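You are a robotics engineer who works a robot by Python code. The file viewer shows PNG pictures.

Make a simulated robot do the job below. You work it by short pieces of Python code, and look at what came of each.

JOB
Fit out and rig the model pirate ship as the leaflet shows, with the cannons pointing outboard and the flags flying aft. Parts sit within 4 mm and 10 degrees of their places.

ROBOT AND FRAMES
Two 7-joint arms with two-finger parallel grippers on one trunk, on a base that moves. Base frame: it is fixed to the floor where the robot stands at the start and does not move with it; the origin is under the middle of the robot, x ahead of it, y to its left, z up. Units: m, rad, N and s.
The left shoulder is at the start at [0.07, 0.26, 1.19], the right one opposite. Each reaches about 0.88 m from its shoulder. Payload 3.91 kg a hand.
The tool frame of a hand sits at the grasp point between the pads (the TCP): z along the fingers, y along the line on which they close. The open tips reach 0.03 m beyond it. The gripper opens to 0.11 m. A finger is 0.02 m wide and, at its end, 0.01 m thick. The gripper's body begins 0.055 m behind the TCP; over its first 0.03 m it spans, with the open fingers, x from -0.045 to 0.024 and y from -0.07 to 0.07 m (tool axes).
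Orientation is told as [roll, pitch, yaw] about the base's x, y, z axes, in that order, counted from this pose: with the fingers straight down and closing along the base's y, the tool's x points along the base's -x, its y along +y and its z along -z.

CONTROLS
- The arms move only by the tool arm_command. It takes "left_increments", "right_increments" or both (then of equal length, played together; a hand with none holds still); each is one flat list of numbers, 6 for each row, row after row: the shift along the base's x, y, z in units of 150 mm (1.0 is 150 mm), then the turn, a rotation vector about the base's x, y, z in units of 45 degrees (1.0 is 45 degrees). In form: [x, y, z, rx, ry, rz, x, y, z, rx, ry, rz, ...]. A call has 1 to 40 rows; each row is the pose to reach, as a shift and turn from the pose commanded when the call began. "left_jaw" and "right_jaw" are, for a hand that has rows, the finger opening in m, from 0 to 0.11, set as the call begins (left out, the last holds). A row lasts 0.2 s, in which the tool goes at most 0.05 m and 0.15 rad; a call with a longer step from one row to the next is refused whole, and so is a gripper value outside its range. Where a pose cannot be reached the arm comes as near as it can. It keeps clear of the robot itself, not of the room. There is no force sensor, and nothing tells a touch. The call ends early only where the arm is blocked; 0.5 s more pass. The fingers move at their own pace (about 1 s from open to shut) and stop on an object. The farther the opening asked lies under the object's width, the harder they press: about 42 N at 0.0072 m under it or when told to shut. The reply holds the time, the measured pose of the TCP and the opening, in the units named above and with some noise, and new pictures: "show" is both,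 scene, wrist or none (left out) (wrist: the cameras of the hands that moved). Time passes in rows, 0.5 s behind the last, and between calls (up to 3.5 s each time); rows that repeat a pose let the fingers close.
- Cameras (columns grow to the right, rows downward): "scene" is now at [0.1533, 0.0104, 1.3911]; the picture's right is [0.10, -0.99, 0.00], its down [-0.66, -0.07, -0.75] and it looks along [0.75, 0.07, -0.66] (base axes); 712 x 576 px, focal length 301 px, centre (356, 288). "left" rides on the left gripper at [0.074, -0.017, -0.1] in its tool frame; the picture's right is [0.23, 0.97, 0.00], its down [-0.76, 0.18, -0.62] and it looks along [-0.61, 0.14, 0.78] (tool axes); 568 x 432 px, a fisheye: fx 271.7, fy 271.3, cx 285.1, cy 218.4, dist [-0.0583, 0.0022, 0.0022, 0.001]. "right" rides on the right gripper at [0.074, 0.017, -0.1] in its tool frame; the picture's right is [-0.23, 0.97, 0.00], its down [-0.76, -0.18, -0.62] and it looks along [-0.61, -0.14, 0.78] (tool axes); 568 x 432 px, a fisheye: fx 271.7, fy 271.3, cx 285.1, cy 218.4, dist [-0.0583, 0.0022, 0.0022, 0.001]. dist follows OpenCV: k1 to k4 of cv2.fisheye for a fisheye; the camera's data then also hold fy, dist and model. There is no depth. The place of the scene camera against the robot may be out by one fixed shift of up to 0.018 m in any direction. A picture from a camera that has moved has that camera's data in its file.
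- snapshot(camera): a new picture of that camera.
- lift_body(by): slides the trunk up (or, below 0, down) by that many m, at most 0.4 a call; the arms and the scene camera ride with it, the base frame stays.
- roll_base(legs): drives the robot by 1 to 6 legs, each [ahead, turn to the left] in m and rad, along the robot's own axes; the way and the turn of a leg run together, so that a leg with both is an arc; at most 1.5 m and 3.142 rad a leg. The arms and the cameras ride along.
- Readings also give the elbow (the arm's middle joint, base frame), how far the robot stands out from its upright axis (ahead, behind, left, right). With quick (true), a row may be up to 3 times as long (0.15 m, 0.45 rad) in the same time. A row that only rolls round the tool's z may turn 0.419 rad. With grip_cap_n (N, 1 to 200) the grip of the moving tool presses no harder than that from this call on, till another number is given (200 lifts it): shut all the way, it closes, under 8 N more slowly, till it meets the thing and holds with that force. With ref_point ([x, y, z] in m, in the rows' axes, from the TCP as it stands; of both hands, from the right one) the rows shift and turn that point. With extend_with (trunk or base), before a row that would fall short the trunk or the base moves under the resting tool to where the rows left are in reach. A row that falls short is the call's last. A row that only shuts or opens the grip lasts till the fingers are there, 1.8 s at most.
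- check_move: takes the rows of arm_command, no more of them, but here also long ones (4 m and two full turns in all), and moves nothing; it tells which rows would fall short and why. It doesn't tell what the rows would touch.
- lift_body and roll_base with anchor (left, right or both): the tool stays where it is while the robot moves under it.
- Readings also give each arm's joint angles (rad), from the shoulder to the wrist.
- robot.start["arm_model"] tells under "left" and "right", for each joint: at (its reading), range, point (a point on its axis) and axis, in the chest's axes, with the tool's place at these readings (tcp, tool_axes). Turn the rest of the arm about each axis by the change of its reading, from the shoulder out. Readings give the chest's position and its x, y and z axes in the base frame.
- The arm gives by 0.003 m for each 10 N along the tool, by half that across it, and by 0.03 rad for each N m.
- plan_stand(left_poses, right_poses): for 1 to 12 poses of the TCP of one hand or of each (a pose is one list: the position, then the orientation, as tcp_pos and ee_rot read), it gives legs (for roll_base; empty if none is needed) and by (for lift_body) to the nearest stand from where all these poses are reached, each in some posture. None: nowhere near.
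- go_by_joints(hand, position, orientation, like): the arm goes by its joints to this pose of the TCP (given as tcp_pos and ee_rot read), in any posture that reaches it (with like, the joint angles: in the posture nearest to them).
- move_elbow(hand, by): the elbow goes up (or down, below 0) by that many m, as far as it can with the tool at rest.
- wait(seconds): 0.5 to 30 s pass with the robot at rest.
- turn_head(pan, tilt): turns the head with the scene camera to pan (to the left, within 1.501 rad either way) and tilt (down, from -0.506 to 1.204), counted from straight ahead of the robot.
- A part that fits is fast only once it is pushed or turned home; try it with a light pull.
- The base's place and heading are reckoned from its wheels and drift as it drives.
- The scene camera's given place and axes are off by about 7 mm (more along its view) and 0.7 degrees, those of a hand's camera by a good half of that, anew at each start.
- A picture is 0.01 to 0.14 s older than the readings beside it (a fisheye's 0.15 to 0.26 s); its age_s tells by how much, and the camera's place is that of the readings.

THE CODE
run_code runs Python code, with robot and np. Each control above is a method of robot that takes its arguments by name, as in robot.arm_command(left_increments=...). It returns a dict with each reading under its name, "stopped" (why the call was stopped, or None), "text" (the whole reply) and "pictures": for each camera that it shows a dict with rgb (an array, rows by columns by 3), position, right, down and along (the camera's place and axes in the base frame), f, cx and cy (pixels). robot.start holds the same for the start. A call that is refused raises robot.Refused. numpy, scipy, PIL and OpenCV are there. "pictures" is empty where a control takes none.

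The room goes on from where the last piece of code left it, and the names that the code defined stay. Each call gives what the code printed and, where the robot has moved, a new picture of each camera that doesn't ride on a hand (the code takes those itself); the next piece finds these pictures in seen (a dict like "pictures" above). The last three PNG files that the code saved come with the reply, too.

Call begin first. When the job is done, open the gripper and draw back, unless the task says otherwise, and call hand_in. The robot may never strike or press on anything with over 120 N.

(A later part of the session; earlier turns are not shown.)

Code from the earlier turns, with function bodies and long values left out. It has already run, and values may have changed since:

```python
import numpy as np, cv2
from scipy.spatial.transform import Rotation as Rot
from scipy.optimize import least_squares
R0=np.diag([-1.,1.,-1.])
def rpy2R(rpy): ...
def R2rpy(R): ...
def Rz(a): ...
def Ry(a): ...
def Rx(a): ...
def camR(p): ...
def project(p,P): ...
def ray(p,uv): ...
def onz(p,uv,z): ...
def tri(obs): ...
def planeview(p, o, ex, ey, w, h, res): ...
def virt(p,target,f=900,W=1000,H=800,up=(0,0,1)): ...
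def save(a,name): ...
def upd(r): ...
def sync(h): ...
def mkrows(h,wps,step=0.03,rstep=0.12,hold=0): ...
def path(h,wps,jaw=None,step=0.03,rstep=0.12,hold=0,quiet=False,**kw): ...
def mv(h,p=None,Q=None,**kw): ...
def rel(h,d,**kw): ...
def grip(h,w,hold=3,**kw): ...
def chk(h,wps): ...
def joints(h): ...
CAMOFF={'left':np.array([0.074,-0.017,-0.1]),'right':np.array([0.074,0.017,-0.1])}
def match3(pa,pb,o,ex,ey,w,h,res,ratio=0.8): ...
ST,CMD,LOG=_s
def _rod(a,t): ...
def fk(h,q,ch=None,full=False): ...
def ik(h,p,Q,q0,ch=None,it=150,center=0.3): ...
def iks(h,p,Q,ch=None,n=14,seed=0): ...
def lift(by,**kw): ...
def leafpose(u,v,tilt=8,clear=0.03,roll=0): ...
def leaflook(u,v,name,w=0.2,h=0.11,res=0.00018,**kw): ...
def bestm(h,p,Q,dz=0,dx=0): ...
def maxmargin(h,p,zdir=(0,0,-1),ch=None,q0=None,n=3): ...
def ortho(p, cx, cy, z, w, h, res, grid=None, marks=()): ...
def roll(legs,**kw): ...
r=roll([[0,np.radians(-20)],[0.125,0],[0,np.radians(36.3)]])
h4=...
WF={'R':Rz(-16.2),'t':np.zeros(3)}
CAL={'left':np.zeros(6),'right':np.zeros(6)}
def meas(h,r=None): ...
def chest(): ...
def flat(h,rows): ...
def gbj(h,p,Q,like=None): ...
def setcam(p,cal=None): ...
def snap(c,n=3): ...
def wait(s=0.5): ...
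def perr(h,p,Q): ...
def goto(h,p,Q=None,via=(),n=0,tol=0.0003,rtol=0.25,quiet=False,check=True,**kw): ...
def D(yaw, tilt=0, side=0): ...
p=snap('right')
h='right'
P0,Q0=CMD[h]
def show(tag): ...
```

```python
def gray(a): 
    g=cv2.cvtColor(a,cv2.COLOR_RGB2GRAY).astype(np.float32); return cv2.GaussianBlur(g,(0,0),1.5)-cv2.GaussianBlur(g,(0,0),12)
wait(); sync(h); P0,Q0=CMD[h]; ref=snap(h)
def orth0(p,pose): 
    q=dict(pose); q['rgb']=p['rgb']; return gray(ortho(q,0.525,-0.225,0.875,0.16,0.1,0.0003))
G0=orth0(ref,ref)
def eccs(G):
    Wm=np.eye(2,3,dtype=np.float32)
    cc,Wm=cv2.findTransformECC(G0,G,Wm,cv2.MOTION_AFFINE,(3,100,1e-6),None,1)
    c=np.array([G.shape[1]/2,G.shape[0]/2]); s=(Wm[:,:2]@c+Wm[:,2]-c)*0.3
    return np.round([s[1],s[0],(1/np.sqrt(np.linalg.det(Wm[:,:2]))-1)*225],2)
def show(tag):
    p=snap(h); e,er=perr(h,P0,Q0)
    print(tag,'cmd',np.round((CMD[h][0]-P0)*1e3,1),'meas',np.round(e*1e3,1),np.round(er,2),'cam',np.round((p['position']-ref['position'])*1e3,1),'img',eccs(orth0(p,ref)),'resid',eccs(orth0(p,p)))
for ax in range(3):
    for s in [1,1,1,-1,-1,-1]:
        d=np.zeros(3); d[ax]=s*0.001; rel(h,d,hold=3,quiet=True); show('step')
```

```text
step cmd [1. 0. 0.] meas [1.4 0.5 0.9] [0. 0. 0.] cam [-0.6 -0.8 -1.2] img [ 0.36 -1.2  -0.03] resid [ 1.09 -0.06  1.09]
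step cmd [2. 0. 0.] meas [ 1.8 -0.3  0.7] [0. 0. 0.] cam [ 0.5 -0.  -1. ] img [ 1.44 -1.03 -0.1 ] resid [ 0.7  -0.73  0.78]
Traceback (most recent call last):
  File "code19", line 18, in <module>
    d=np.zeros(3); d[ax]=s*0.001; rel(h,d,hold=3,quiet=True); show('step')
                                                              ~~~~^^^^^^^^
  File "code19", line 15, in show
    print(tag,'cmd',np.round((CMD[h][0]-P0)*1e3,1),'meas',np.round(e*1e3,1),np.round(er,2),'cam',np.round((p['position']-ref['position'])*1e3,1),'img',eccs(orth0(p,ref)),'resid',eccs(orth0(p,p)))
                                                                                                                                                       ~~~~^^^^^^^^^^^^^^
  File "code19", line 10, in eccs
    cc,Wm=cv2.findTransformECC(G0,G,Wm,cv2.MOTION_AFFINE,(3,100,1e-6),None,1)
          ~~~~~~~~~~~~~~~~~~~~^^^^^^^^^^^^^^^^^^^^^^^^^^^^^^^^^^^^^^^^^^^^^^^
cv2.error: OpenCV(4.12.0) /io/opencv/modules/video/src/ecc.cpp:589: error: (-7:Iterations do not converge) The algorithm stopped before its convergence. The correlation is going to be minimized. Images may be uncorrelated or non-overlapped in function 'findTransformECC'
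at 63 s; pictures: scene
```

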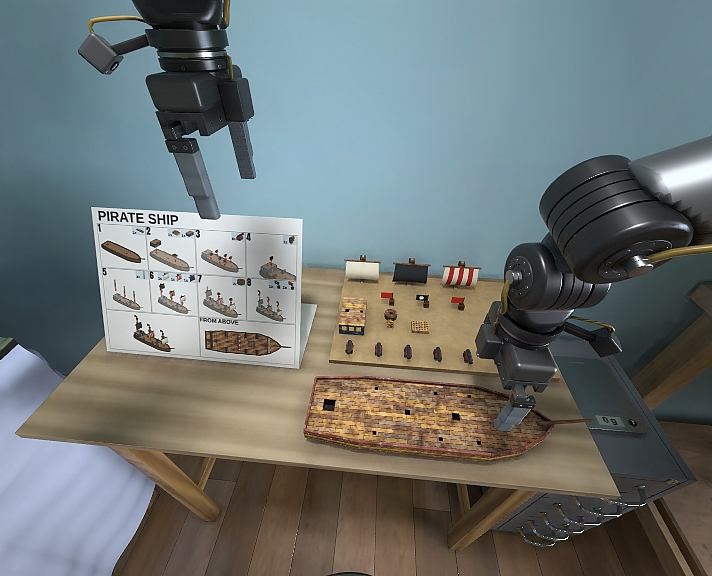

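```python
def eccs(G):
    t=G0[30:-30,30:-30]; m=cv2.matchTemplate(G,t,cv2.TM_CCOEFF_NORMED); y,x=np.unravel_index(m.argmax(),m.shape)
    Wm=np.array([[1,0,x],[0,1,y]],np.float32)
    cc,Wm=cv2.findTransformECC(t,G,Wm,cv2.MOTION_AFFINE,(3,100,1e-6),None,1)
    c=np.array([t.shape[1]/2,t.shape[0]/2]); s=(Wm[:,:2]@c+Wm[:,2]-c-30)*0.3
    return np.round([s[1],s[0],(1/np.sqrt(np.linalg.det(Wm[:,:2]))-1)*225],2)
def show(tag):
    p=snap(h); e,er=perr(h,P0,Q0)
    print(tag,'cmd',np.round((CMD[h][0]-P0)*1e3,1),'img',eccs(orth0(p,ref)),'meas',np.round(e*1e3,1),np.round(er,2),'cam',np.round((p['position']-ref['position'])*1e3,1),joints(h))
show('now')
for d in [(-1,0,0)]*3+[(0,1,0)]*3+[(0,-1,0)]*3+[(0,0,1)]*3+[(0,0,-1)]*5+[(0,0,0)]*2:
    rel(h,np.array(d)*0.001,hold=3,quiet=True); show('step')
```

```text
now cmd [3. 0. 0.] img [ 2.69 -1.05 -0.27] meas [2.8 0.8 0.4] [0. 0. 0.] cam [ 1.4  0.3 -0.4] [ 2.169  0.396 -2.149  2.199 -1.005  0.264  1.723]
step cmd [2. 0. 0.] img [ 1.87 -0.76  0.58] meas [3.5 1.6 1.4] [0. 0. 0.] cam [ 0.5 -0.4  1.2] [ 2.171  0.398 -2.149  2.203 -1.005  0.265  1.726]
step cmd [1. 0. 0.] img [0.51 0.46 0.47] meas [1.8 0.  1. ] [0. 0. 0.] cam [-0.4  1.8  0.4] [ 2.171  0.394 -2.145  2.206 -1.005  0.264  1.733]
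step cmd [0. 0. 0.] img [-0.91  1.24  0.34] meas [0.9 2.8 0.5] [0. 0. 0.] cam [-2.   1.7 -0.2] [ 2.169  0.393 -2.143  2.211 -1.004  0.262  1.738]
step cmd [0. 1. 0.] img [-0.83  2.04  0.07] meas [1.4 3.2 0.1] [0. 0. 0.] cam [ 0.1  2.4 -0.7] [ 2.169  0.391 -2.142  2.21  -1.004  0.262  1.74 ]
step cmd [0. 2. 0.] img [0.42 3.48 0.45] meas [1.2 3.9 0.1] [0. 0. 0.] cam [-1.1  4.2  0. ] [ 2.169  0.387 -2.142  2.204 -1.005  0.265  1.738]
step cmd [0. 3. 0.] img [0.32 3.37 0.31] meas [1.1 3.9 0.1] [0. 0. 0.] cam [-1.1  4.3 -0.1] [ 2.169  0.387 -2.142  2.204 -1.005  0.265  1.738]
step cmd [0. 2. 0.] img [-0.68  1.74 -0.4 ] meas [ 1.5  3.4 -0.3] [0. 0. 0.] cam [-1.4  2.9 -1.3] [ 2.168  0.391 -2.142  2.208 -1.005  0.262  1.74 ]
step cmd [0. 1. 0.] img [-0.14  1.01  0.22] meas [2.  2.2 0.4] [0. 0. 0.] cam [ 0.1  1.9 -1.4] [ 2.169  0.394 -2.142  2.208 -1.005  0.264  1.737]
step cmd [0. 0. 0.] img [-0.37 -0.83 -0.72] meas [2.3 0.1 0.1] [0. 0. 0.] cam [ 0.3  0.  -1. ] [ 2.168  0.398 -2.143  2.21  -1.007  0.262  1.733]
step cmd [0. 0. 1.] img [-1.09  0.92  0.77] meas [-0.3 -0.3  1.2] [0. 0. 0.] cam [-1.8  2.7  1.1] [ 2.171  0.394 -2.142  2.211 -1.007  0.264  1.738]
step cmd [0. 0. 2.] img [-0.68  0.95  2.09] meas [-0.7  1.8  2.8] [0. 0. 0.] cam [-1.3  0.5  0.6] [ 2.173  0.396 -2.14   2.211 -1.009  0.267  1.737]
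step cmd [0. 0. 3.] img [-0.33  1.43  2.92] meas [2.3 0.9 3.2] [0. 0. 0.] cam [-0.5  2.   2.4] [ 2.175  0.398 -2.14   2.21  -1.009  0.269  1.735]
step cmd [0. 0. 2.] img [-0.38  1.4   2.93] meas [2.2 0.9 3.2] [0. 0. 0.] cam [-0.5  2.   2.4] [ 2.175  0.398 -2.14   2.21  -1.009  0.269  1.735]
step cmd [0. 0. 1.] img [-0.22  0.54  0.89] meas [1.1 1.4 0.3] [0. 0. 0.] cam [-0.9  1.1  0.1] [ 2.171  0.396 -2.14   2.21  -1.009  0.265  1.735]
step cmd [0. 0. 0.] img [-0.23  0.58  0.98] meas [1.1 1.4 0.3] [0. 0. 0.] cam [-0.9  1.1  0.1] [ 2.171  0.396 -2.14   2.21  -1.009  0.265  1.735]
step cmd [ 0.  0. -1.] img [-0.24 -0.42 -1.22] meas [1.  1.2 0.4] [0. 0. 0.] cam [ 0.   1.6 -1.8] [ 2.166  0.396 -2.142  2.21  -1.009  0.258  1.735]
step cmd [ 0.  0. -2.] img [-1.31 -0.93 -2.05] meas [ 1.1  0.8 -3.1] [0. 0. 0.] cam [-1.2  0.5 -2.8] [ 2.162  0.396 -2.142  2.213 -1.007  0.255  1.737]
step cmd [ 0.  0. -2.] img [-1.25 -0.92 -2.1 ] meas [ 1.2  0.8 -3.1] [0. 0. 0.] cam [-1.1  0.4 -2.7] [ 2.162  0.396 -2.142  2.213 -1.007  0.255  1.737]
step cmd [ 0.  0. -2.] img [-1.26 -0.91 -2.08] meas [ 1.1  0.8 -3.1] [0. 0. 0.] cam [-1.1  0.4 -2.7] [ 2.162  0.396 -2.142  2.213 -1.007  0.255  1.737]
at 80 s; pictures: scene
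```

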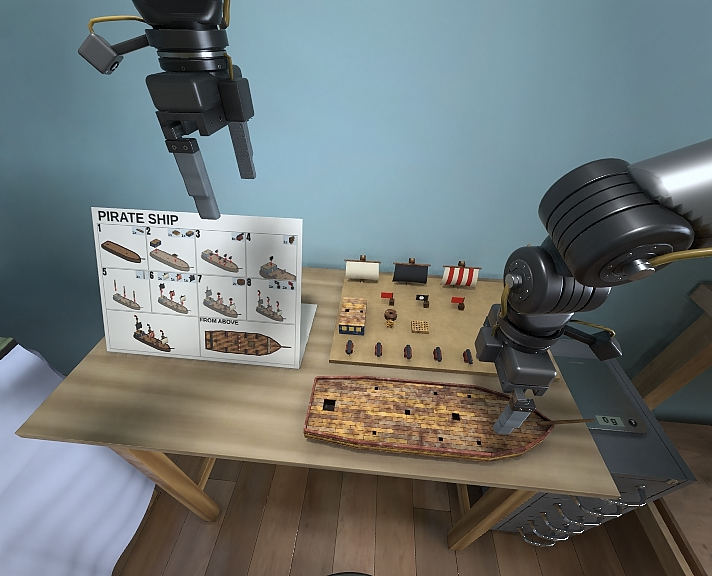

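```python
h5=r'''
def go(h,p=None,Q=None,via=(),quiet=False,check=True,hold=3,**kw):
    p=CMD[h][0] if p is None else np.array(p,float); Q=CMD[h][1] if Q is None else Q
    wps=[(np.array(a,float),b) for a,b in via]+[(p,Q)]
    if check:
        rows=mkrows(h,wps,0.05,0.15)
        if len(rows)>40: rows=mkrows(h,wps,0.1,0.3)
        if len(rows)>1:
            t=robot.check_move(**{h+'_increments':flat(h,rows)})['text']
            if 'every row is in reach' not in t: raise RuntimeError('check: '+t)
    path(h,wps,quiet=True,hold=hold,**kw)
    e,er=perr(h,p,Q)
    if not quiet: print(h,'->',p,'err',np.round(e*1e3,1),np.round(er,2),'w',ST['last'][h+'_gripper_width'],'q',np.round(joints(h),2))
_snap0=snap
def snap(c,n=3):
    p=_snap0(c,n)
    if c!='scene': p['cmd']=(CMD[c][0].copy(),CMD[c][1].copy()); p['fk']=fk(c,joints(c))
    return p
'''
open('h5.py','w').write(h5); exec(h5)
sync('left'); go('left',(0.55,0.27,1.27),D(-90))
PR=[]
for p,Q in [((0.53,-0.25,0.95),D(90)),((0.53,-0.12,0.95),D(90)),((0.53,-0.01,0.96),D(90)),((0.56,-0.1,1.06),D(90,10)),((0.53,-0.05,0.97),D(135)),((0.52,-0.04,0.95),D(180)),((0.52,-0.15,0.95),D(180)),((0.53,-0.27,0.95),D(180)),((0.55,-0.18,1.06),D(180,-10)),((0.53,-0.25,0.97),D(225)),((0.53,-0.28,0.95),D(270)),((0.53,-0.16,0.95),D(270)),((0.53,-0.04,0.96),D(270)),((0.56,-0.2,1.06),D(270,12,10)),((0.54,-0.2,1.0),D(270,-12,-10))]:
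    try:
        go('right',p,Q); PR.append(snap('right'))
    except RuntimeError as e: print(e)
save(np.vstack([np.hstack([p['rgb'][:300] for p in PR[i:i+3]]) for i in range(0,len(PR)-2,3)]),'all')
```

```text
left -> [0.55 0.27 1.27] err [ 0.5  1.  -3.9] [-0.11 -0.11  0.12] w 0.1102 q [ 2.81  0.49 -2.52  1.73 -1.34  0.96  0.83]
right -> [ 0.53 -0.25  0.95] err [ 2.6  0.9 -1.1] [0.17 0.   0.08] w 0.1099 q [ 2.05  0.38 -2.19  2.18 -0.98  0.13  1.7 ]
right -> [ 0.53 -0.12  0.95] err [ 2.7 -0.1  0.9] [0.06 0.   0.08] w 0.1099 q [ 2.01  0.06 -2.07  1.99 -0.97  0.22  1.89]
right -> [ 0.53 -0.01  0.96] err [0.1 0.3 0.9] [0.29 0.06 0.14] w 0.1099 q [ 2.   -0.2  -1.99  1.72 -1.    0.35  1.92]
right -> [ 0.56 -0.1   1.06] err [-0.9  2.4 -0.3] [ 0.14 -0.17  0.28] w 0.1099 q [ 2.14  0.18 -1.92  1.91 -0.96  0.42  1.8 ]
right -> [ 0.53 -0.05  0.97] err [ 1.4  0.7 -0.1] [0.2  0.12 0.06] w 0.1099 q [ 2.08 -0.13 -2.07  1.83 -0.9   0.35  1.17]
right -> [ 0.52 -0.04  0.95] err [1.5 1.5 0.7] [-0.29  0.29 -0.12] w 0.1099 q [ 2.09 -0.2  -2.15  1.84 -0.79  0.34  0.44]
right -> [ 0.52 -0.15  0.95] err [3.5 2.4 2.4] [-0.29  0.29 -0.12] w 0.1099 q [ 2.12  0.06 -2.22  2.08 -0.8   0.22  0.35]
right -> [ 0.53 -0.27  0.95] err [-0.6  1.9  2.2] [-0.29  0.29 -0.12] w 0.1099 q [ 2.06  0.43 -2.2   2.2  -1.    0.14  0.1 ]
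right -> [ 0.55 -0.18  1.06] err [1.9 1.5 0.7] [-0.17  0.55 -0.04] w 0.1099 q [ 2.27  0.24 -2.01  2.13 -1.05  0.28  0.28]
right -> [ 0.53 -0.25  0.97] err [ 2.1 -0.3  1.3] [-0.45 -0.04  0.08] w 0.1099 q [ 2.1   0.39 -2.17  2.19 -0.99  0.19 -0.65]
right -> [ 0.53 -0.28  0.95] err [ 1.4 -0.5  2.5] [-0.23 -0.23 -0.05] w 0.1099 q [ 2.05  0.47 -2.19  2.21 -1.02  0.13 -1.5 ]
right -> [ 0.53 -0.16  0.95] err [ 3.  -0.4  0.7] [-0.23 -0.23 -0.05] w 0.1099 q [ 2.    0.16 -2.07  2.06 -1.01  0.18 -1.29]
right -> [ 0.53 -0.04  0.96] err [-0.3  1.5  1.4] [-0.23 -0.23 -0.17] w 0.1099 q [ 1.99 -0.13 -1.98  1.79 -1.03  0.3  -1.22]
right -> [ 0.56 -0.2   1.06] err [5.1 1.8 1.7] [-0.2   0.09 -0.07] w 0.1099 q [ 2.27  0.13 -2.05  2.05 -1.2   0.35 -1.37]
right -> [ 0.54 -0.2   1.  ] err [ 0.9  0.2 -0.2] [-0.2  -0.2   0.02] w 0.1099 q [ 2.04  0.43 -2.03  2.03 -0.94  0.44 -1.53]
at 110 s; pictures: scene, all.png
```

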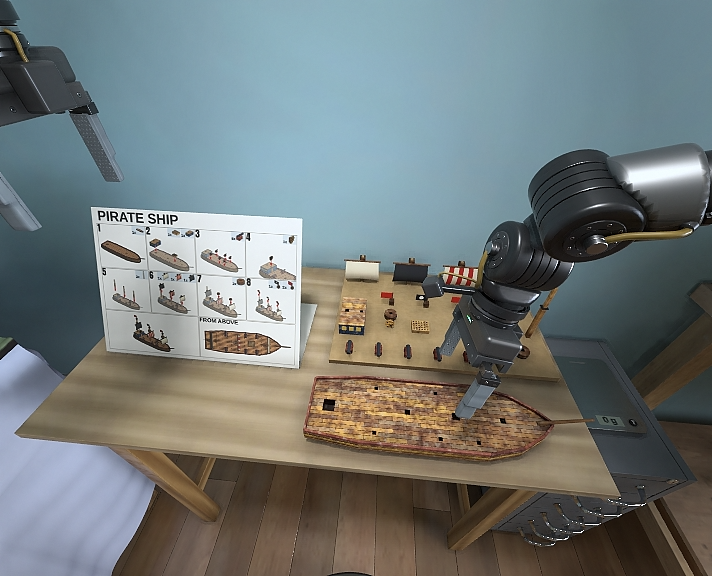

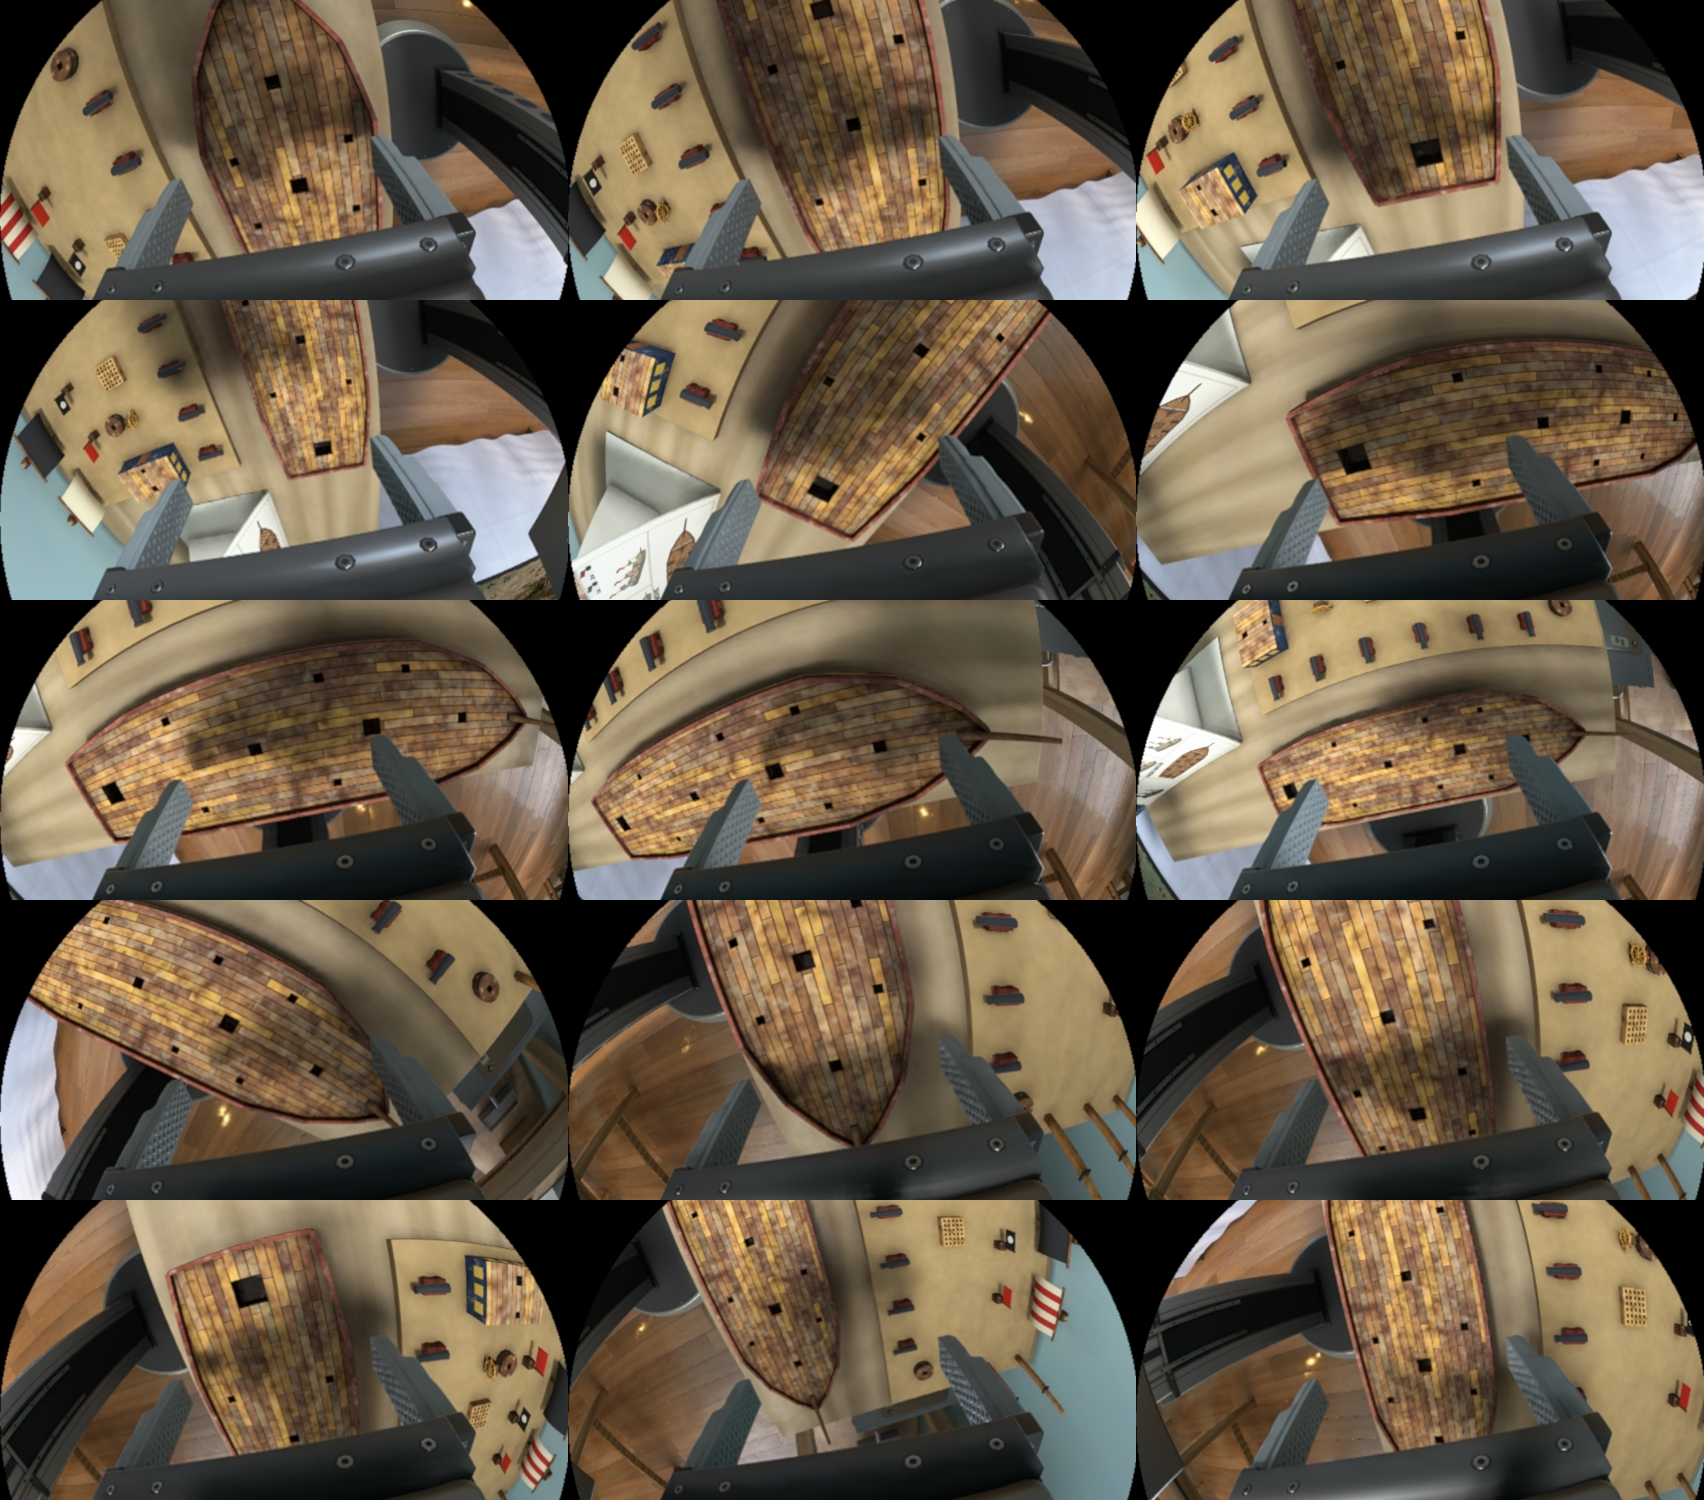

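```python
h6=r'''
from scipy.sparse import lil_matrix
def hp(a,s1=1.0,s2=8):
    g=np.log(cv2.cvtColor(a,cv2.COLOR_RGB2GRAY).astype(np.float32)+12); return cv2.GaussianBlur(g,(0,0),s1)-cv2.GaussianBlur(g,(0,0),s2)
def imask(name,fingers=True):
    m=np.zeros((432,568),np.uint8); cv2.circle(m,(285,218),278,255,-1); m[:3]=0
    if name=='right':
        cv2.fillPoly(m,[np.array([(0,290),(105,264),(465,207),(568,200),(568,432),(0,432)])],0)
        if fingers: cv2.fillPoly(m,[np.array([(110,270),(140,212),(160,198),(172,175),(186,177),(197,195),(170,268)]),np.array([(366,134),(388,132),(420,160),(462,212),(402,228),(370,165)])],0)
    else:
        cv2.fillPoly(m,[np.array([(0,225),(90,224),(150,243),(300,272),(455,286),(568,300),(568,432),(0,432)])],0)
        if fingers: cv2.fillPoly(m,[np.array([(95,230),(138,170),(170,145),(192,147),(190,178),(154,252)]),np.array([(364,205),(378,184),(394,188),(425,218),(450,290),(392,285)])],0)
    return m
def subpix(m):
    y,x=np.unravel_index(m.argmax(),m.shape)
    if not(0<y<m.shape[0]-1 and 0<x<m.shape[1]-1): return None
    a=m[y-1:y+2,x-1:x+2].astype(float)
    g=np.array([a[1,2]-a[1,0],a[2,1]-a[0,1]])/2
    H=np.array([[a[1,2]+a[1,0]-2*a[1,1],(a[2,2]+a[0,0]-a[0,2]-a[2,0])/4],[0,a[2,1]+a[0,1]-2*a[1,1]]]); H[1,0]=H[0,1]
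    if np.linalg.det(H)<=1e-9: return None
    d=-np.linalg.solve(H,g)
    if np.abs(d).max()>1.2: return None
    return x+d[0],y+d[1],m[y,x],-H
class Plane:
    # picture right=-y, down=-x
    def __init__(s,cx,cy,z,w,h,res): s.__dict__.update(cx=cx,cy=cy,z=z,w=w,h=h,res=res); s.nx=int(round(w/res)); s.ny=int(round(h/res))
    def pt(s,c,r): c=np.asarray(c,float); r=np.asarray(r,float); return np.stack([s.cx-(r-s.ny/2)*s.res,s.cy-(c-s.nx/2)*s.res,s.z+0*c],-1)
    def px(s,P): P=np.asarray(P,float); return np.stack([(s.cy-P[...,1])/s.res+s.nx/2,(s.cx-P[...,0])/s.res+s.ny/2],-1)
    def view(s,p,mask=None):
        c,r=np.meshgrid(np.arange(s.nx),np.arange(s.ny)); P=s.pt(c,r); uv=project(p,P).astype(np.float32)
        A=cv2.remap(p['rgb'],uv[...,0],uv[...,1],cv2.INTER_CUBIC)
        M=cv2.remap(imask(p['name']) if mask is None else mask,uv[...,0],uv[...,1],cv2.INTER_NEAREST)
        d=P-p['position']; dist=np.linalg.norm(d,axis=-1); gsd=dist**2/np.abs(d[...,2])/271
        return A,M,gsd
def withpose(p,Rc,t):
    q=dict(p); q['position']=np.array(t); q['right'],q['down'],q['along']=Rc.T; return q
def pertp(p,x): return withpose(p,Rot.from_rotvec(x[:3]).as_matrix()@camR(p),p['position']+x[3:6])
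'''
open('h6.py','w').write(h6); exec(h6)
DK=Plane(0.526,-0.17,0.875,0.44,0.14,0.0004)
def deckmask(pl,m=0.0):
    poly=np.array([(0.482,0.012,0),(0.472,-0.07,0),(0.472,-0.26,0),(0.487,-0.315,0),(0.515,-0.35,0),(0.537,-0.35,0),(0.565,-0.315,0),(0.58,-0.26,0),(0.58,-0.07,0),(0.57,0.012,0)])
    M=np.zeros((pl.ny,pl.nx),np.uint8); cv2.fillPoly(M,[np.round(pl.px(poly)).astype(np.int32)],255); return M
def tracks(ps,pl,region,half=18,search=22,step=26,thr=0.72,gmax=0.0016):
    V=[pl.view(p) for p in ps]; G=[hp(v[0]) for v in V]; obs=[]; pts=[]
    for r in range(half+search,pl.ny-half-search,step):
        for c in range(half+search,pl.nx-half-search,step):
            sl=np.s_[r-half:r+half+1,c-half:c+half+1]
            if region[sl].min()==0: continue
            ok=[i for i,v in enumerate(V) if v[1][sl].min()>0 and v[2][r,c]<gmax]
            if len(ok)<2: continue
            b=min(ok,key=lambda i:V[i][2][r,c]); o=[(b,project(ps[b],pl.pt(c,r)))]
            for i in ok:
                if i==b: continue
                s=subpix(cv2.matchTemplate(G[i][r-half-search:r+half+search+1,c-half-search:c+half+search+1],G[b][sl],cv2.TM_CCOEFF_NORMED))
                if s and s[2]>thr: o.append((i,project(ps[i],pl.pt(c+s[0]-search,r+s[1]-search))))
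            if len(o)>=3:
                obs+=[(i,len(pts),uv[0],uv[1]) for i,uv in o]; pts.append(pl.pt(c,r))
    return np.array(pts),np.array(obs)
def ba(ps,pts,obs,z0,sig=0.3):
    n=len(ps); m=len(pts); ci=obs[:,0].astype(int); pi=obs[:,1].astype(int)
    def cams(x): return [pertp(p,x[7+6*i:13+6*i]) for i,p in enumerate(ps)]
    def f(x):
        cs=cams(x); P=np.c_[x[7+6*n:].reshape(-1,2),np.full(m,x[6])]; r=np.zeros((len(obs),2)); pr=[]
        for i,c in enumerate(cs):
            k=ci==i; r[k]=(project(c,P[pi[k]])-obs[k,2:])/sig
            Rn,tn=c['nom']; Rm=Rn@Rot.from_rotvec(x[:3]).as_matrix()
            pr+=[Rot.from_matrix(camR(c)@Rm.T).as_rotvec()/0.003,(c['position']-tn-Rn@x[3:6])/0.001]
        r=r.ravel(); r=np.sign(r)*np.sqrt(np.log1p((r/2)**2))*2
        return np.r_[r,np.concatenate(pr),x[:3]/0.01,x[3:6]/0.005]
    S=lil_matrix((2*len(obs)+6*n+6,7+6*n+2*m),dtype=int)
    for k in range(len(obs)):
        S[2*k:2*k+2,6]=1; S[2*k:2*k+2,7+6*ci[k]:13+6*ci[k]]=1; S[2*k:2*k+2,7+6*n+2*pi[k]:9+6*n+2*pi[k]]=1
    for i in range(n): S[2*len(obs)+6*i:2*len(obs)+6*i+6,7+6*i:13+6*i]=1
    S[2*len(obs):,:6]=1
    x=np.r_[CAL[ps[0]['name']],z0,np.zeros(6*n),pts[:,:2].ravel()]
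    from scipy.optimize._numdiff import approx_derivative,group_columns
    S=S.tocsr(); g=group_columns(S); lam=1e-6; r=f(x)
    for it in range(40):
        J=approx_derivative(f,x,method='2-point',abs_step=1e-7,sparsity=(S,g),f0=r); H=(J.T@J).toarray(); b=J.T@r
        for k in range(12):
            dx=-np.linalg.solve(H+lam*np.diag(np.diag(H)),b); r2=f(x+dx)
            if r2@r2<r@r: break
            lam*=10
        gain=r@r-r2@r2; x=x+dx; r=r2; lam=max(lam/10,1e-10)
        if gain<0.05: break
    print('it',it,'median px',np.median(np.abs(r[:2*len(obs)]))*sig,'cal',np.degrees(x[:3]),x[3:6]*1e3,'z',x[6],'prior rms',r[2*len(obs):-6].reshape(-1,6).std(0))
    return cams(x),x[:6],x[6]
for it in range(3):
    pts,obs=tracks(PR,DK,deckmask(DK),search=22 if it==0 else 8); print(len(pts),len(obs))
    PR,CAL['right'],DK.z=ba(PR,pts,obs,DK.z)
def mosaic(ps,pl,pw=6):
    num=0;den=1e-9
    for p in ps:
        A,M,g=pl.view(p); w=cv2.GaussianBlur(cv2.erode(M,np.ones((15,15),np.uint8)).astype(np.float32)/255,(0,0),3)*(0.0006/g)**pw
        num=num+A*w[...,None]; den=den+w
    return np.clip(num/den[...,None],0,255).astype(np.uint8)
DK.img=mosaic(PR,DK); save(cv2.resize(DK.img,None,fx=1.5,fy=1.5,interpolation=cv2.INTER_CUBIC),'deck')
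```

```text
228 1172
it 27 median px 0.08945191670490027 cal [-0.5148  0.3845 -0.2874] [ 0.8483 -2.4986  1.7215] z 0.8778913055403359 prior rms [1.0872 0.8184 0.7904 2.0925 2.8143 1.5991]
243 1204
it 12 median px 0.04575870759368948 cal [-0.3489  0.4068 -0.2796] [ 0.0483 -1.8144  2.4159] z 0.878367226660397 prior rms [0.9217 0.8202 0.3591 2.2075 2.8915 1.133 ]
242 1187
it 9 median px 0.04649755518683697 cal [-0.3482  0.3952 -0.2537] [ 0.0542 -1.7308  2.52  ] z 0.8784225897880994 prior rms [0.9497 0.7839 0.3173 2.2185 2.8471 1.0702]
at 110 s; pictures: deck.png
```

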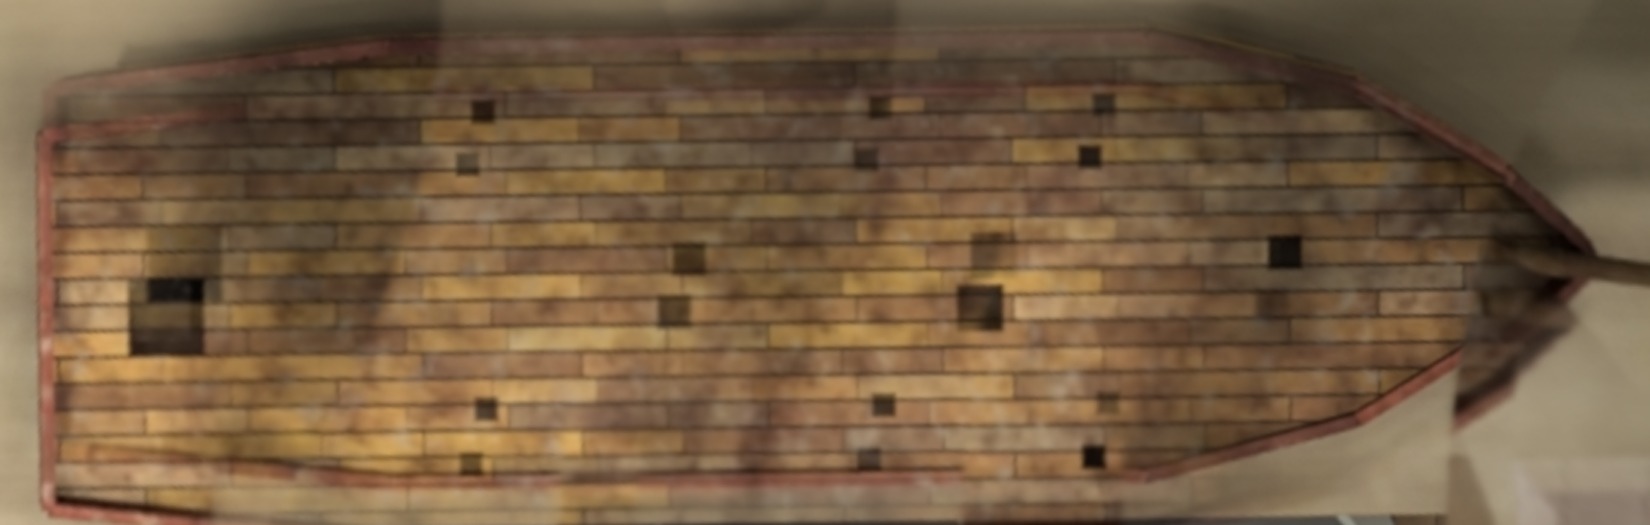

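```python
CAL['right']=np.zeros(6)
PR=[setcam(dict(p)) for p in PR]
DK=Plane(0.526,-0.17,0.877,0.48,0.18,0.0004)
for it in range(4):
    pts,obs=tracks(PR,DK,deckmask(DK),half=24 if it==0 else 18,search=50 if it<2 else 8,thr=0.78); print(len(pts),len(obs),np.bincount(obs[:,0].astype(int)))
    PR,CAL['right'],DK.z=ba(PR,pts,obs,DK.z)
DK.img=mosaic(PR,DK); save(cv2.resize(DK.img,None,fx=1.4,fy=1.4,interpolation=cv2.INTER_CUBIC),'deck')
for p in PR:
    Rn,tn=p['nom']; print(np.round((p['position']-tn)*1e3,1),np.round(np.degrees(Rot.from_matrix(Rn.T@camR(p)).as_rotvec()),2))
```

```text
255 2127 [102 131  82 129 131 172 195 132 179 210 108 136  89 166 165]
it 12 median px 0.03836936917071896 cal [-0.3519  0.2538  0.106 ] [ 5.7786  2.9029 -0.4044] z 0.8825489091900502 prior rms [0.39   0.2931 0.2661 0.4919 0.6874 0.6019]
269 2348 [114 145  89 139 143 200 223 152 205 225 112 148 100 175 178]
it 3 median px 0.038676198195202356 cal [-0.3626  0.2782  0.0894] [ 5.7383  2.6443 -0.1794] z 0.8822291403907077 prior rms [0.3536 0.2892 0.2622 0.4802 0.74   0.5886]
265 2325 [120 141  86 136 141 191 218 148 210 223 115 144 100 175 177]
it 2 median px 0.03914891219957549 cal [-0.3302  0.2657  0.0929] [ 5.7509  2.7832 -0.1545] z 0.8822601445952147 prior rms [0.3926 0.2518 0.2392 0.5204 0.6963 0.5835]
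265 2324 [120 141  86 136 140 191 218 148 210 223 115 143 100 176 177]
it 2 median px 0.03901632052020575 cal [-0.3313  0.2653  0.0944] [ 5.7501  2.7622 -0.1317] z 0.8822328639861946 prior rms [0.3916 0.2567 0.2396 0.5174 0.6933 0.5854]
[-4.3  3.7  3.3] [-0.34  0.29  0.08]
[-5.1  3.6  1.3] [-0.24  0.22  0.15]
[-5.5  2.5  2. ] [-0.28  0.32  0.17]
[-4.5  3.1  2. ] [-0.44  0.31  0.12]
[-6.1 -1.   2. ] [-0.38  0.3   0.18]
[-3.6 -4.9  1. ] [-0.45  0.22  0.05]
[-3.9 -6.7  1.2] [-0.42  0.14 -0.  ]
[-2.9 -6.4  2.2] [-0.35  0.3   0.04]
[-4.  -4.2  0.5] [-0.37  0.27  0.16]
[ 1.2 -5.4  1.7] [-0.32  0.26  0.03]
[ 4.4 -3.8  2.2] [-0.2   0.28  0.09]
[ 5.8 -2.6  1.9] [-0.25  0.31  0.1 ]
[ 5.9 -3.2  2. ] [-0.36  0.25  0.09]
[ 4.2 -2.4  4. ] [-0.31  0.31  0.06]
[ 5.1 -3.2  0.4] [-0.28  0.23  0.11]
at 110 s; pictures: deck.png
```

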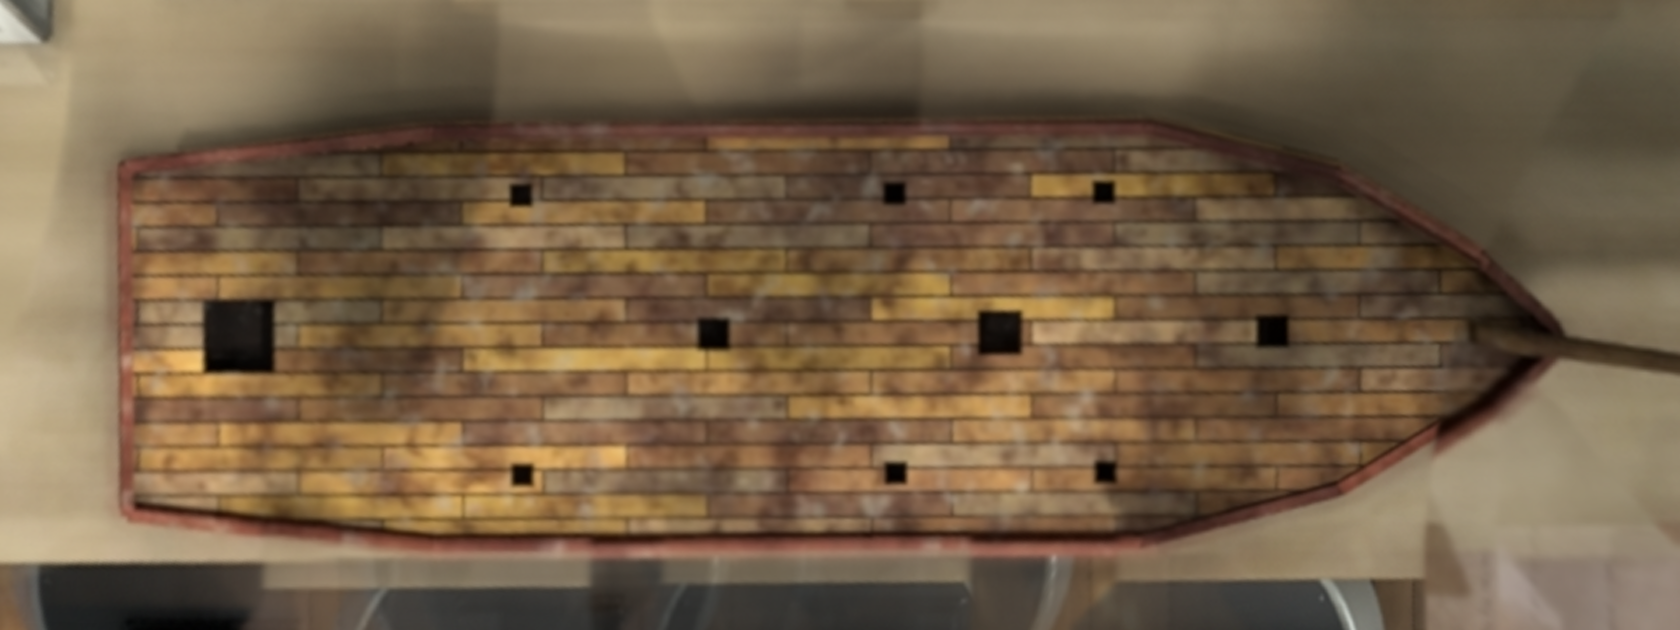

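```python
h7=r'''
def holefit(A,pl,xy,size):
    g=A.astype(float).max(-1); c,r=pl.px(np.array([xy[0],xy[1],0])); n=int(size/2/pl.res)+9; out=[]
    for it in range(2):
        ci,ri=int(round(c)),int(round(r)); k=max(1,int(size*0.28/pl.res)); e=[]
        for prof,o in [(g[ri-k:ri+k+1,ci-n:ci+n+1].mean(0),ci-n),(g[ri-n:ri+n+1,ci-k:ci+k+1].mean(1),ri-n)]:
            d=np.diff(prof); es=[]
            for sg,sl in [(-1,slice(0,n)),(1,slice(n,2*n))]:
                dd=sg*d.copy(); j=np.arange(len(d))[sl][np.argmax(dd[sl])]; jj=np.arange(max(j-3,0),min(j+4,len(d))); w=np.maximum(dd[jj]-0.3*dd[j],0); es.append((jj*w).sum()/w.sum()+0.5+o)
            e.append(es)
        c,r=np.mean(e[0]),np.mean(e[1])
    return pl.pt(c,r),np.array([e[1][1]-e[1][0],e[0][1]-e[0][0]])*pl.res
def mount(h):
    Rn,tn=MOUNT0[h]; return Rn@Rot.from_rotvec(CAL[h][:3]).as_matrix(),tn+Rn@CAL[h][3:]
def toolof(p):
    Rm,tm=mount(p['name']); Q=camR(p)@Rm.T; return p['position']-Q@tm,Q
def camat(p,tp,Q):
    Rm,tm=mount(p['name']); return withpose(p,Q@Rm,tp+Q@tm)
def matchmap(p,pl,search,half=16,step=20,thr=0.7,mask=None):
    A,M,gs=pl.view(p,mask); G=hp(A); out=[]
    for r in range(half+search,pl.ny-half-search,step):
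        for c in range(half+search,pl.nx-half-search,step):
            sl=np.s_[r-half:r+half+1,c-half:c+half+1]
            if gs[r,c]>0.002 or pl.mask[sl].min()==0 or M[sl].min()==0: continue
            s=subpix(cv2.matchTemplate(G[r-half-search:r+half+search+1,c-half-search:c+half+search+1],pl.G[sl],cv2.TM_CCOEFF_NORMED))
            if s and s[2]>thr: out.append(np.r_[pl.pt(c,r),project(p,pl.pt(c+s[0]-search,r+s[1]-search))])
    return np.array(out).reshape(-1,5)
def locate(p,maps=None,search=14,st=0.001,sr=0.0015,quiet=False,extra=None,fingers=None):
    maps=MAPS if maps is None else maps
    mask=imask(p['name'],p['w']>0.1 if fingers is None else fingers); p0=setcam(dict(p)); q=p0; x=np.zeros(6); ninl=0; med=np.nan
    for it in range(2):
        m=np.vstack([matchmap(q,pl,search if it==0 else 4,mask=mask) for pl in maps]+([extra] if extra is not None else []))
        if len(m)<4: break
        def f(x,sig):
            r=((project(pertp(p0,x),m[:,:3])-m[:,3:])/sig); n=np.linalg.norm(r,axis=1,keepdims=True)+1e-9
            r=r/n*np.sqrt(np.log1p((n/2)**2))*2
            return np.r_[r.ravel(),x[:3]/sr,x[3:]/st]
        for sig in ([3,1,0.3] if it==0 else [0.3,0.15]): x=least_squares(f,x,args=(sig,),x_scale=1e-3).x
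        q=pertp(p0,x); e=np.linalg.norm(project(q,m[:,:3])-m[:,3:],axis=1); ninl=int((e<0.4).sum()); med=np.median(e)
    q['ninl']=ninl; q['true']=toolof(q)
    if not quiet:
        tp,Q=q['true']; print('  loc n',ninl,'/',len(m),'med %.2f'%med,'tool',tp,'-cmd',np.round((tp-p['cmd'][0])*1e3,1),np.round(np.degrees(Rot.from_matrix(Q@p['cmd'][1].T).as_rotvec()),2),'-read',np.round(x[3:]*1e3,1))
    return q
'''
open('h7.py','w').write(h7); exec(h7)
MOUNT0={}
MOUNT0['right']=(Rot.from_matrix([p['tool'][1].T@p['nom'][0] for p in PR]).mean().as_matrix(),CAMOFF['right'])
print(MOUNT0['right'],np.mean([p['tool'][1].T@(p['nom'][1]-p['tool'][0]) for p in PR],0),mount('right'))
def d2(u,v): return DK.pt(u/1.4,v/1.4)
HO={}
for k,(u,v,s) in dict(cabin=(239,336,.02),main=(713,333,.0085),hatch=(1000,332,.012),fore=(1272,330,.0085),p1=(521,194,.006),p2=(894,192,.006),p3=(1103,191,.006),s1=(522,474,.006),s2=(895,472,.006),s3=(1105,471,.006)).items():
    HO[k],sz=holefit(DK.img,DK,d2(u,v),s); print(k,HO[k],sz*1e3)
d=HO['fore']-HO['cabin']; SY=np.degrees(np.arctan2(d[0],-d[1])); print('ship yaw',SY)
DK.G=hp(DK.img); DK.mask=deckmask(DK); MAPS=[DK]
for p in PR:
    q=locate(p); tp,Q=q['true']; print('     vs BA',np.round((q['position']-p['position'])*1e3,2),' -fk',np.round((tp-p['fk'][0])*1e3,1),'-meas',np.round((tp-p['tool'][0])*1e3,1))
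```

```text
(array([[-0.2273, -0.7618, -0.6067],
       [ 0.9738, -0.1778, -0.1416],
       [ 0.    , -0.623 ,  0.7822]]), array([ 0.074,  0.017, -0.1  ])) [ 0.0733  0.0171 -0.0988] (array([[-0.2258, -0.7579, -0.6121],
       [ 0.9742, -0.1786, -0.1382],
       [-0.0046, -0.6275,  0.7786]]), array([ 0.0707,  0.0221, -0.1018]))
cabin [0.5202 0.002  0.8822] [20.9518 20.1111]
main [ 0.5207 -0.1337  0.8822] [8.8234 8.6951]
hatch [ 0.5211 -0.2155  0.8822] [12.2329 12.2404]
fore [ 0.5215 -0.2934  0.8822] [8.8609 8.7691]
p1 [ 0.5604 -0.0787  0.8822] [6.0119 6.0155]
p2 [ 0.5609 -0.1854  0.8822] [5.9883 6.1016]
p3 [ 0.5612 -0.2452  0.8822] [5.9216 5.9224]
s1 [ 0.4805 -0.0791  0.8822] [5.9042 5.8247]
s2 [ 0.4811 -0.1858  0.8822] [5.8599 5.9115]
s3 [ 0.4813 -0.2457  0.8822] [5.7331 5.8239]
ship yaw 0.266966235131351
  loc n 205 / 209 med 0.07 tool [ 0.5303 -0.2487  0.9478] -cmd [ 0.3  1.3 -2.2] [ 0.01 -0.07  0.14] -read [0.8 0.5 1.5]
     vs BA [-0.06  0.12  0.05]  -fk [-1.9  1.2 -0.8] -meas [-2.3  0.4 -1.1]
  loc n 249 / 251 med 0.08 tool [ 0.5304 -0.1198  0.9507] -cmd [0.4 0.2 0.7] [ 0.02 -0.04  0.12] -read [-0.1  0.1 -0.6]
     vs BA [-0.05 -0.13 -0.04]  -fk [-2. -0. -1.] -meas [-2.2  0.3 -0.2]
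  loc n 144 / 150 med 0.07 tool [ 0.5284 -0.0105  0.9606] -cmd [-1.6 -0.5  0.6] [0.29 0.2  0.12] -read [-0.3 -0.8  0.1]
     vs BA [ 0.07 -0.08 -0.05]  -fk [-2.1 -0.5 -0.7] -meas [-1.7 -0.9 -0.3]
  loc n 233 / 242 med 0.11 tool [ 0.5575 -0.0967  1.059 ] -cmd [-2.5  3.3 -1. ] [ 0.14 -0.05  0.25] -read [ 0.7  0.2 -0.2]
     vs BA [0.11 0.04 0.08]  -fk [-1.   1.2 -1.9] -meas [-1.5  1.  -0.7]
  loc n 244 / 246 med 0.06 tool [ 0.5293 -0.0482  0.969 ] -cmd [-0.7  1.8 -1. ] [ 0.23  0.29 -0.01] -read [0.  0.3 0.1]
     vs BA [ 0.1   0.01 -0.03]  -fk [-1.4  1.1 -1.4] -meas [-2.2  1.2 -0.9]
  loc n 359 / 366 med 0.08 tool [ 0.5195 -0.0396  0.9494] -cmd [-0.5  0.4 -0.6] [-0.21  0.41 -0.05] -read [-0.3  0.2 -0.9]
     vs BA [-0.    0.04 -0.03]  -fk [-2.9  0.  -0.7] -meas [-1.9 -1.1 -1.3]
  loc n 373 / 385 med 0.08 tool [ 0.5203 -0.1481  0.9512] -cmd [0.3 1.9 1.2] [-0.14  0.38 -0.14] -read [-0.6 -1.6 -0.6]
     vs BA [-0.02 -0.07  0.03]  -fk [-2.5 -0.6 -1. ] -meas [-3.2 -0.5 -1.2]
  loc n 316 / 323 med 0.10 tool [ 0.5277 -0.2696  0.9504] -cmd [-2.3  0.4  0.4] [-0.22  0.34 -0.11] -read [ 0.5 -1.5  0.2]
     vs BA [ 0.05 -0.17 -0.14]  -fk [-1.   0.7 -1.4] -meas [-1.7 -1.6 -1.8]
  loc n 355 / 368 med 0.12 tool [ 0.5495 -0.1779  1.059 ] -cmd [-0.5  2.1 -1. ] [-0.23  0.54 -0.14] -read [-0.2  0.9 -0.8]
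     vs BA [ 0.2  -0.05 -0.01]  -fk [-4.2  1.4 -2.2] -meas [-2.5  0.6 -1.7]
  loc n 388 / 389 med 0.07 tool [ 0.5301 -0.2508  0.9695] -cmd [ 0.1 -0.8 -0.5] [-0.34 -0.06  0.12] -read [-0.1  0.5 -0.1]
     vs BA [-0.07 -0.1   0.04]  -fk [-2.2 -1.3 -1.2] -meas [-2.  -0.5 -1.8]
  loc n 197 / 199 med 0.05 tool [ 0.5306 -0.28    0.9503] -cmd [ 0.6 -0.   0.3] [-0.17 -0.19 -0.04] -read [-0.7 -0.6  0.4]
     vs BA [ 0.02 -0.08 -0.01]  -fk [-2.2  1.  -0.9] -meas [-0.8  0.5 -2.2]
  loc n 249 / 254 med 0.06 tool [ 0.5305 -0.1583  0.9492] -cmd [ 0.5  1.7 -0.8] [-0.26 -0.22 -0.1 ] -read [ 0.7  0.9 -0. ]
     vs BA [-0.01  0.14 -0.06]  -fk [-0.9 -0.2 -1.1] -meas [-2.5  2.  -1.5]
  loc n 169 / 170 med 0.08 tool [ 0.5281 -0.0385  0.9595] -cmd [-1.9  1.5 -0.5] [-0.3  -0.15 -0.16] -read [1.  0.2 0.1]
     vs BA [ 0.18  0.03 -0.09]  -fk [-1.9 -1.5 -1.9] -meas [-1.6  0.1 -1.9]
  loc n 320 / 324 med 0.07 tool [ 0.5627 -0.1976  1.0607] -cmd [2.7 2.4 0.7] [-0.14  0.01 -0.05] -read [-0.7  0.2  0.8]
     vs BA [-0.2  -0.1   0.12]  -fk [-3.3  1.4 -1. ] -meas [-2.4  0.7 -1. ]
  loc n 307 / 312 med 0.08 tool [ 0.5395 -0.2     0.9985] -cmd [-0.5 -0.  -1.5] [-0.2  -0.25  0.01] -read [-0.3  0.2  0.1]
     vs BA [ 0.01 -0.08  0.01]  -fk [-1.6  0.6 -1.9] -meas [-1.4 -0.2 -1.3]
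at 110 s; pictures: none, as the robot has not moved
```

```python
PT=[]
def look(h,p=None,Q=None,store=None,**kw):
    go(h,p,Q,quiet=True,**kw); q=locate(snap(h,4))
    if store is not None: store.append(q)
    return q
for p,Q in [((0.63,-0.26,0.95),D(270)),((0.63,-0.16,0.95),D(270)),((0.64,-0.06,0.96),D(270)),((0.64,-0.05,0.96),D(180)),((0.66,-0.16,0.95),D(180)),((0.64,-0.29,0.95),D(180)),((0.64,-0.27,0.95),D(90)),((0.64,-0.15,0.95),D(90)),((0.64,-0.04,0.96),D(90)),((0.65,-0.06,0.96),D(30,15)),((0.66,-0.2,0.95),D(25,15)),((0.66,-0.32,0.96),D(20,20))]:
    try: look('right',p,Q,PT)
    except RuntimeError as e: print(e)
save(np.vstack([np.hstack([p['rgb'][:300] for p in PT[i:i+3]]) for i in range(0,len(PT)-2,3)]),'all')
```

```text
loc n 209 / 217 med 0.07 tool [ 0.6291 -0.2576  0.95  ] -cmd [-0.9  2.4  0. ] [-0.35 -0.08  0.05] -read [ 0.7 -0.5  0.1]
  loc n 215 / 220 med 0.07 tool [ 0.6317 -0.1599  0.9489] -cmd [ 1.7  0.1 -1.1] [-0.4  -0.14 -0.02] -read [-1.2  0.1  0.4]
  loc n 109 / 114 med 0.09 tool [ 0.6399 -0.0604  0.9602] -cmd [-0.1 -0.4  0.2] [-0.33 -0.11 -0.04] -read [-0.8  1.6  0.4]
  loc n 38 / 41 med 0.16 tool [ 0.6383 -0.048   0.9594] -cmd [-1.7  2.  -0.6] [-0.14  0.44 -0.01] -read [-1.3  1.9  0.6]
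  loc n 0 / 0 med nan tool [ 0.6593 -0.1614  0.9515] -cmd [-0.7 -1.4  1.5] [-0.13  0.33  0.07] -read [0. 0. 0.]
  loc n 0 / 0 med nan tool [ 0.6401 -0.2892  0.951 ] -cmd [0.1 0.8 1. ] [-0.15  0.35  0.15] -read [0. 0. 0.]
  loc n 115 / 117 med 0.05 tool [ 0.6399 -0.2682  0.9491] -cmd [-0.1  1.8 -0.9] [0.31 0.11 0.13] -read [-0.6  0.9 -0.3]
  loc n 166 / 172 med 0.07 tool [ 0.6408 -0.1493  0.9498] -cmd [ 0.8  0.7 -0.2] [0.19 0.1  0.09] -read [-1.1  1.3  0.7]
  loc n 147 / 154 med 0.07 tool [ 0.64   -0.0383  0.9598] -cmd [-0.   1.7 -0.2] [0.25 0.05 0.07] -read [-1.   1.5  0.6]
  loc n 8 / 8 med 0.15 tool [ 0.6496 -0.0589  0.9591] -cmd [-0.4  1.1 -0.9] [ 0.13 -0.22 -0.08] -read [-1.5 -0.6 -0.2]
  loc n 43 / 45 med 0.10 tool [ 0.6607 -0.1973  0.9481] -cmd [ 0.7  2.7 -1.9] [ 0.15 -0.15  0.1 ] -read [-0.5  0.6 -0.2]
  loc n 11 / 12 med 0.09 tool [ 0.6613 -0.3144  0.9575] -cmd [ 1.3  5.6 -2.5] [ 0.39 -0.02  0.02] -read [0.1 0.  0.6]
at 134 s; pictures: scene, all.png
```

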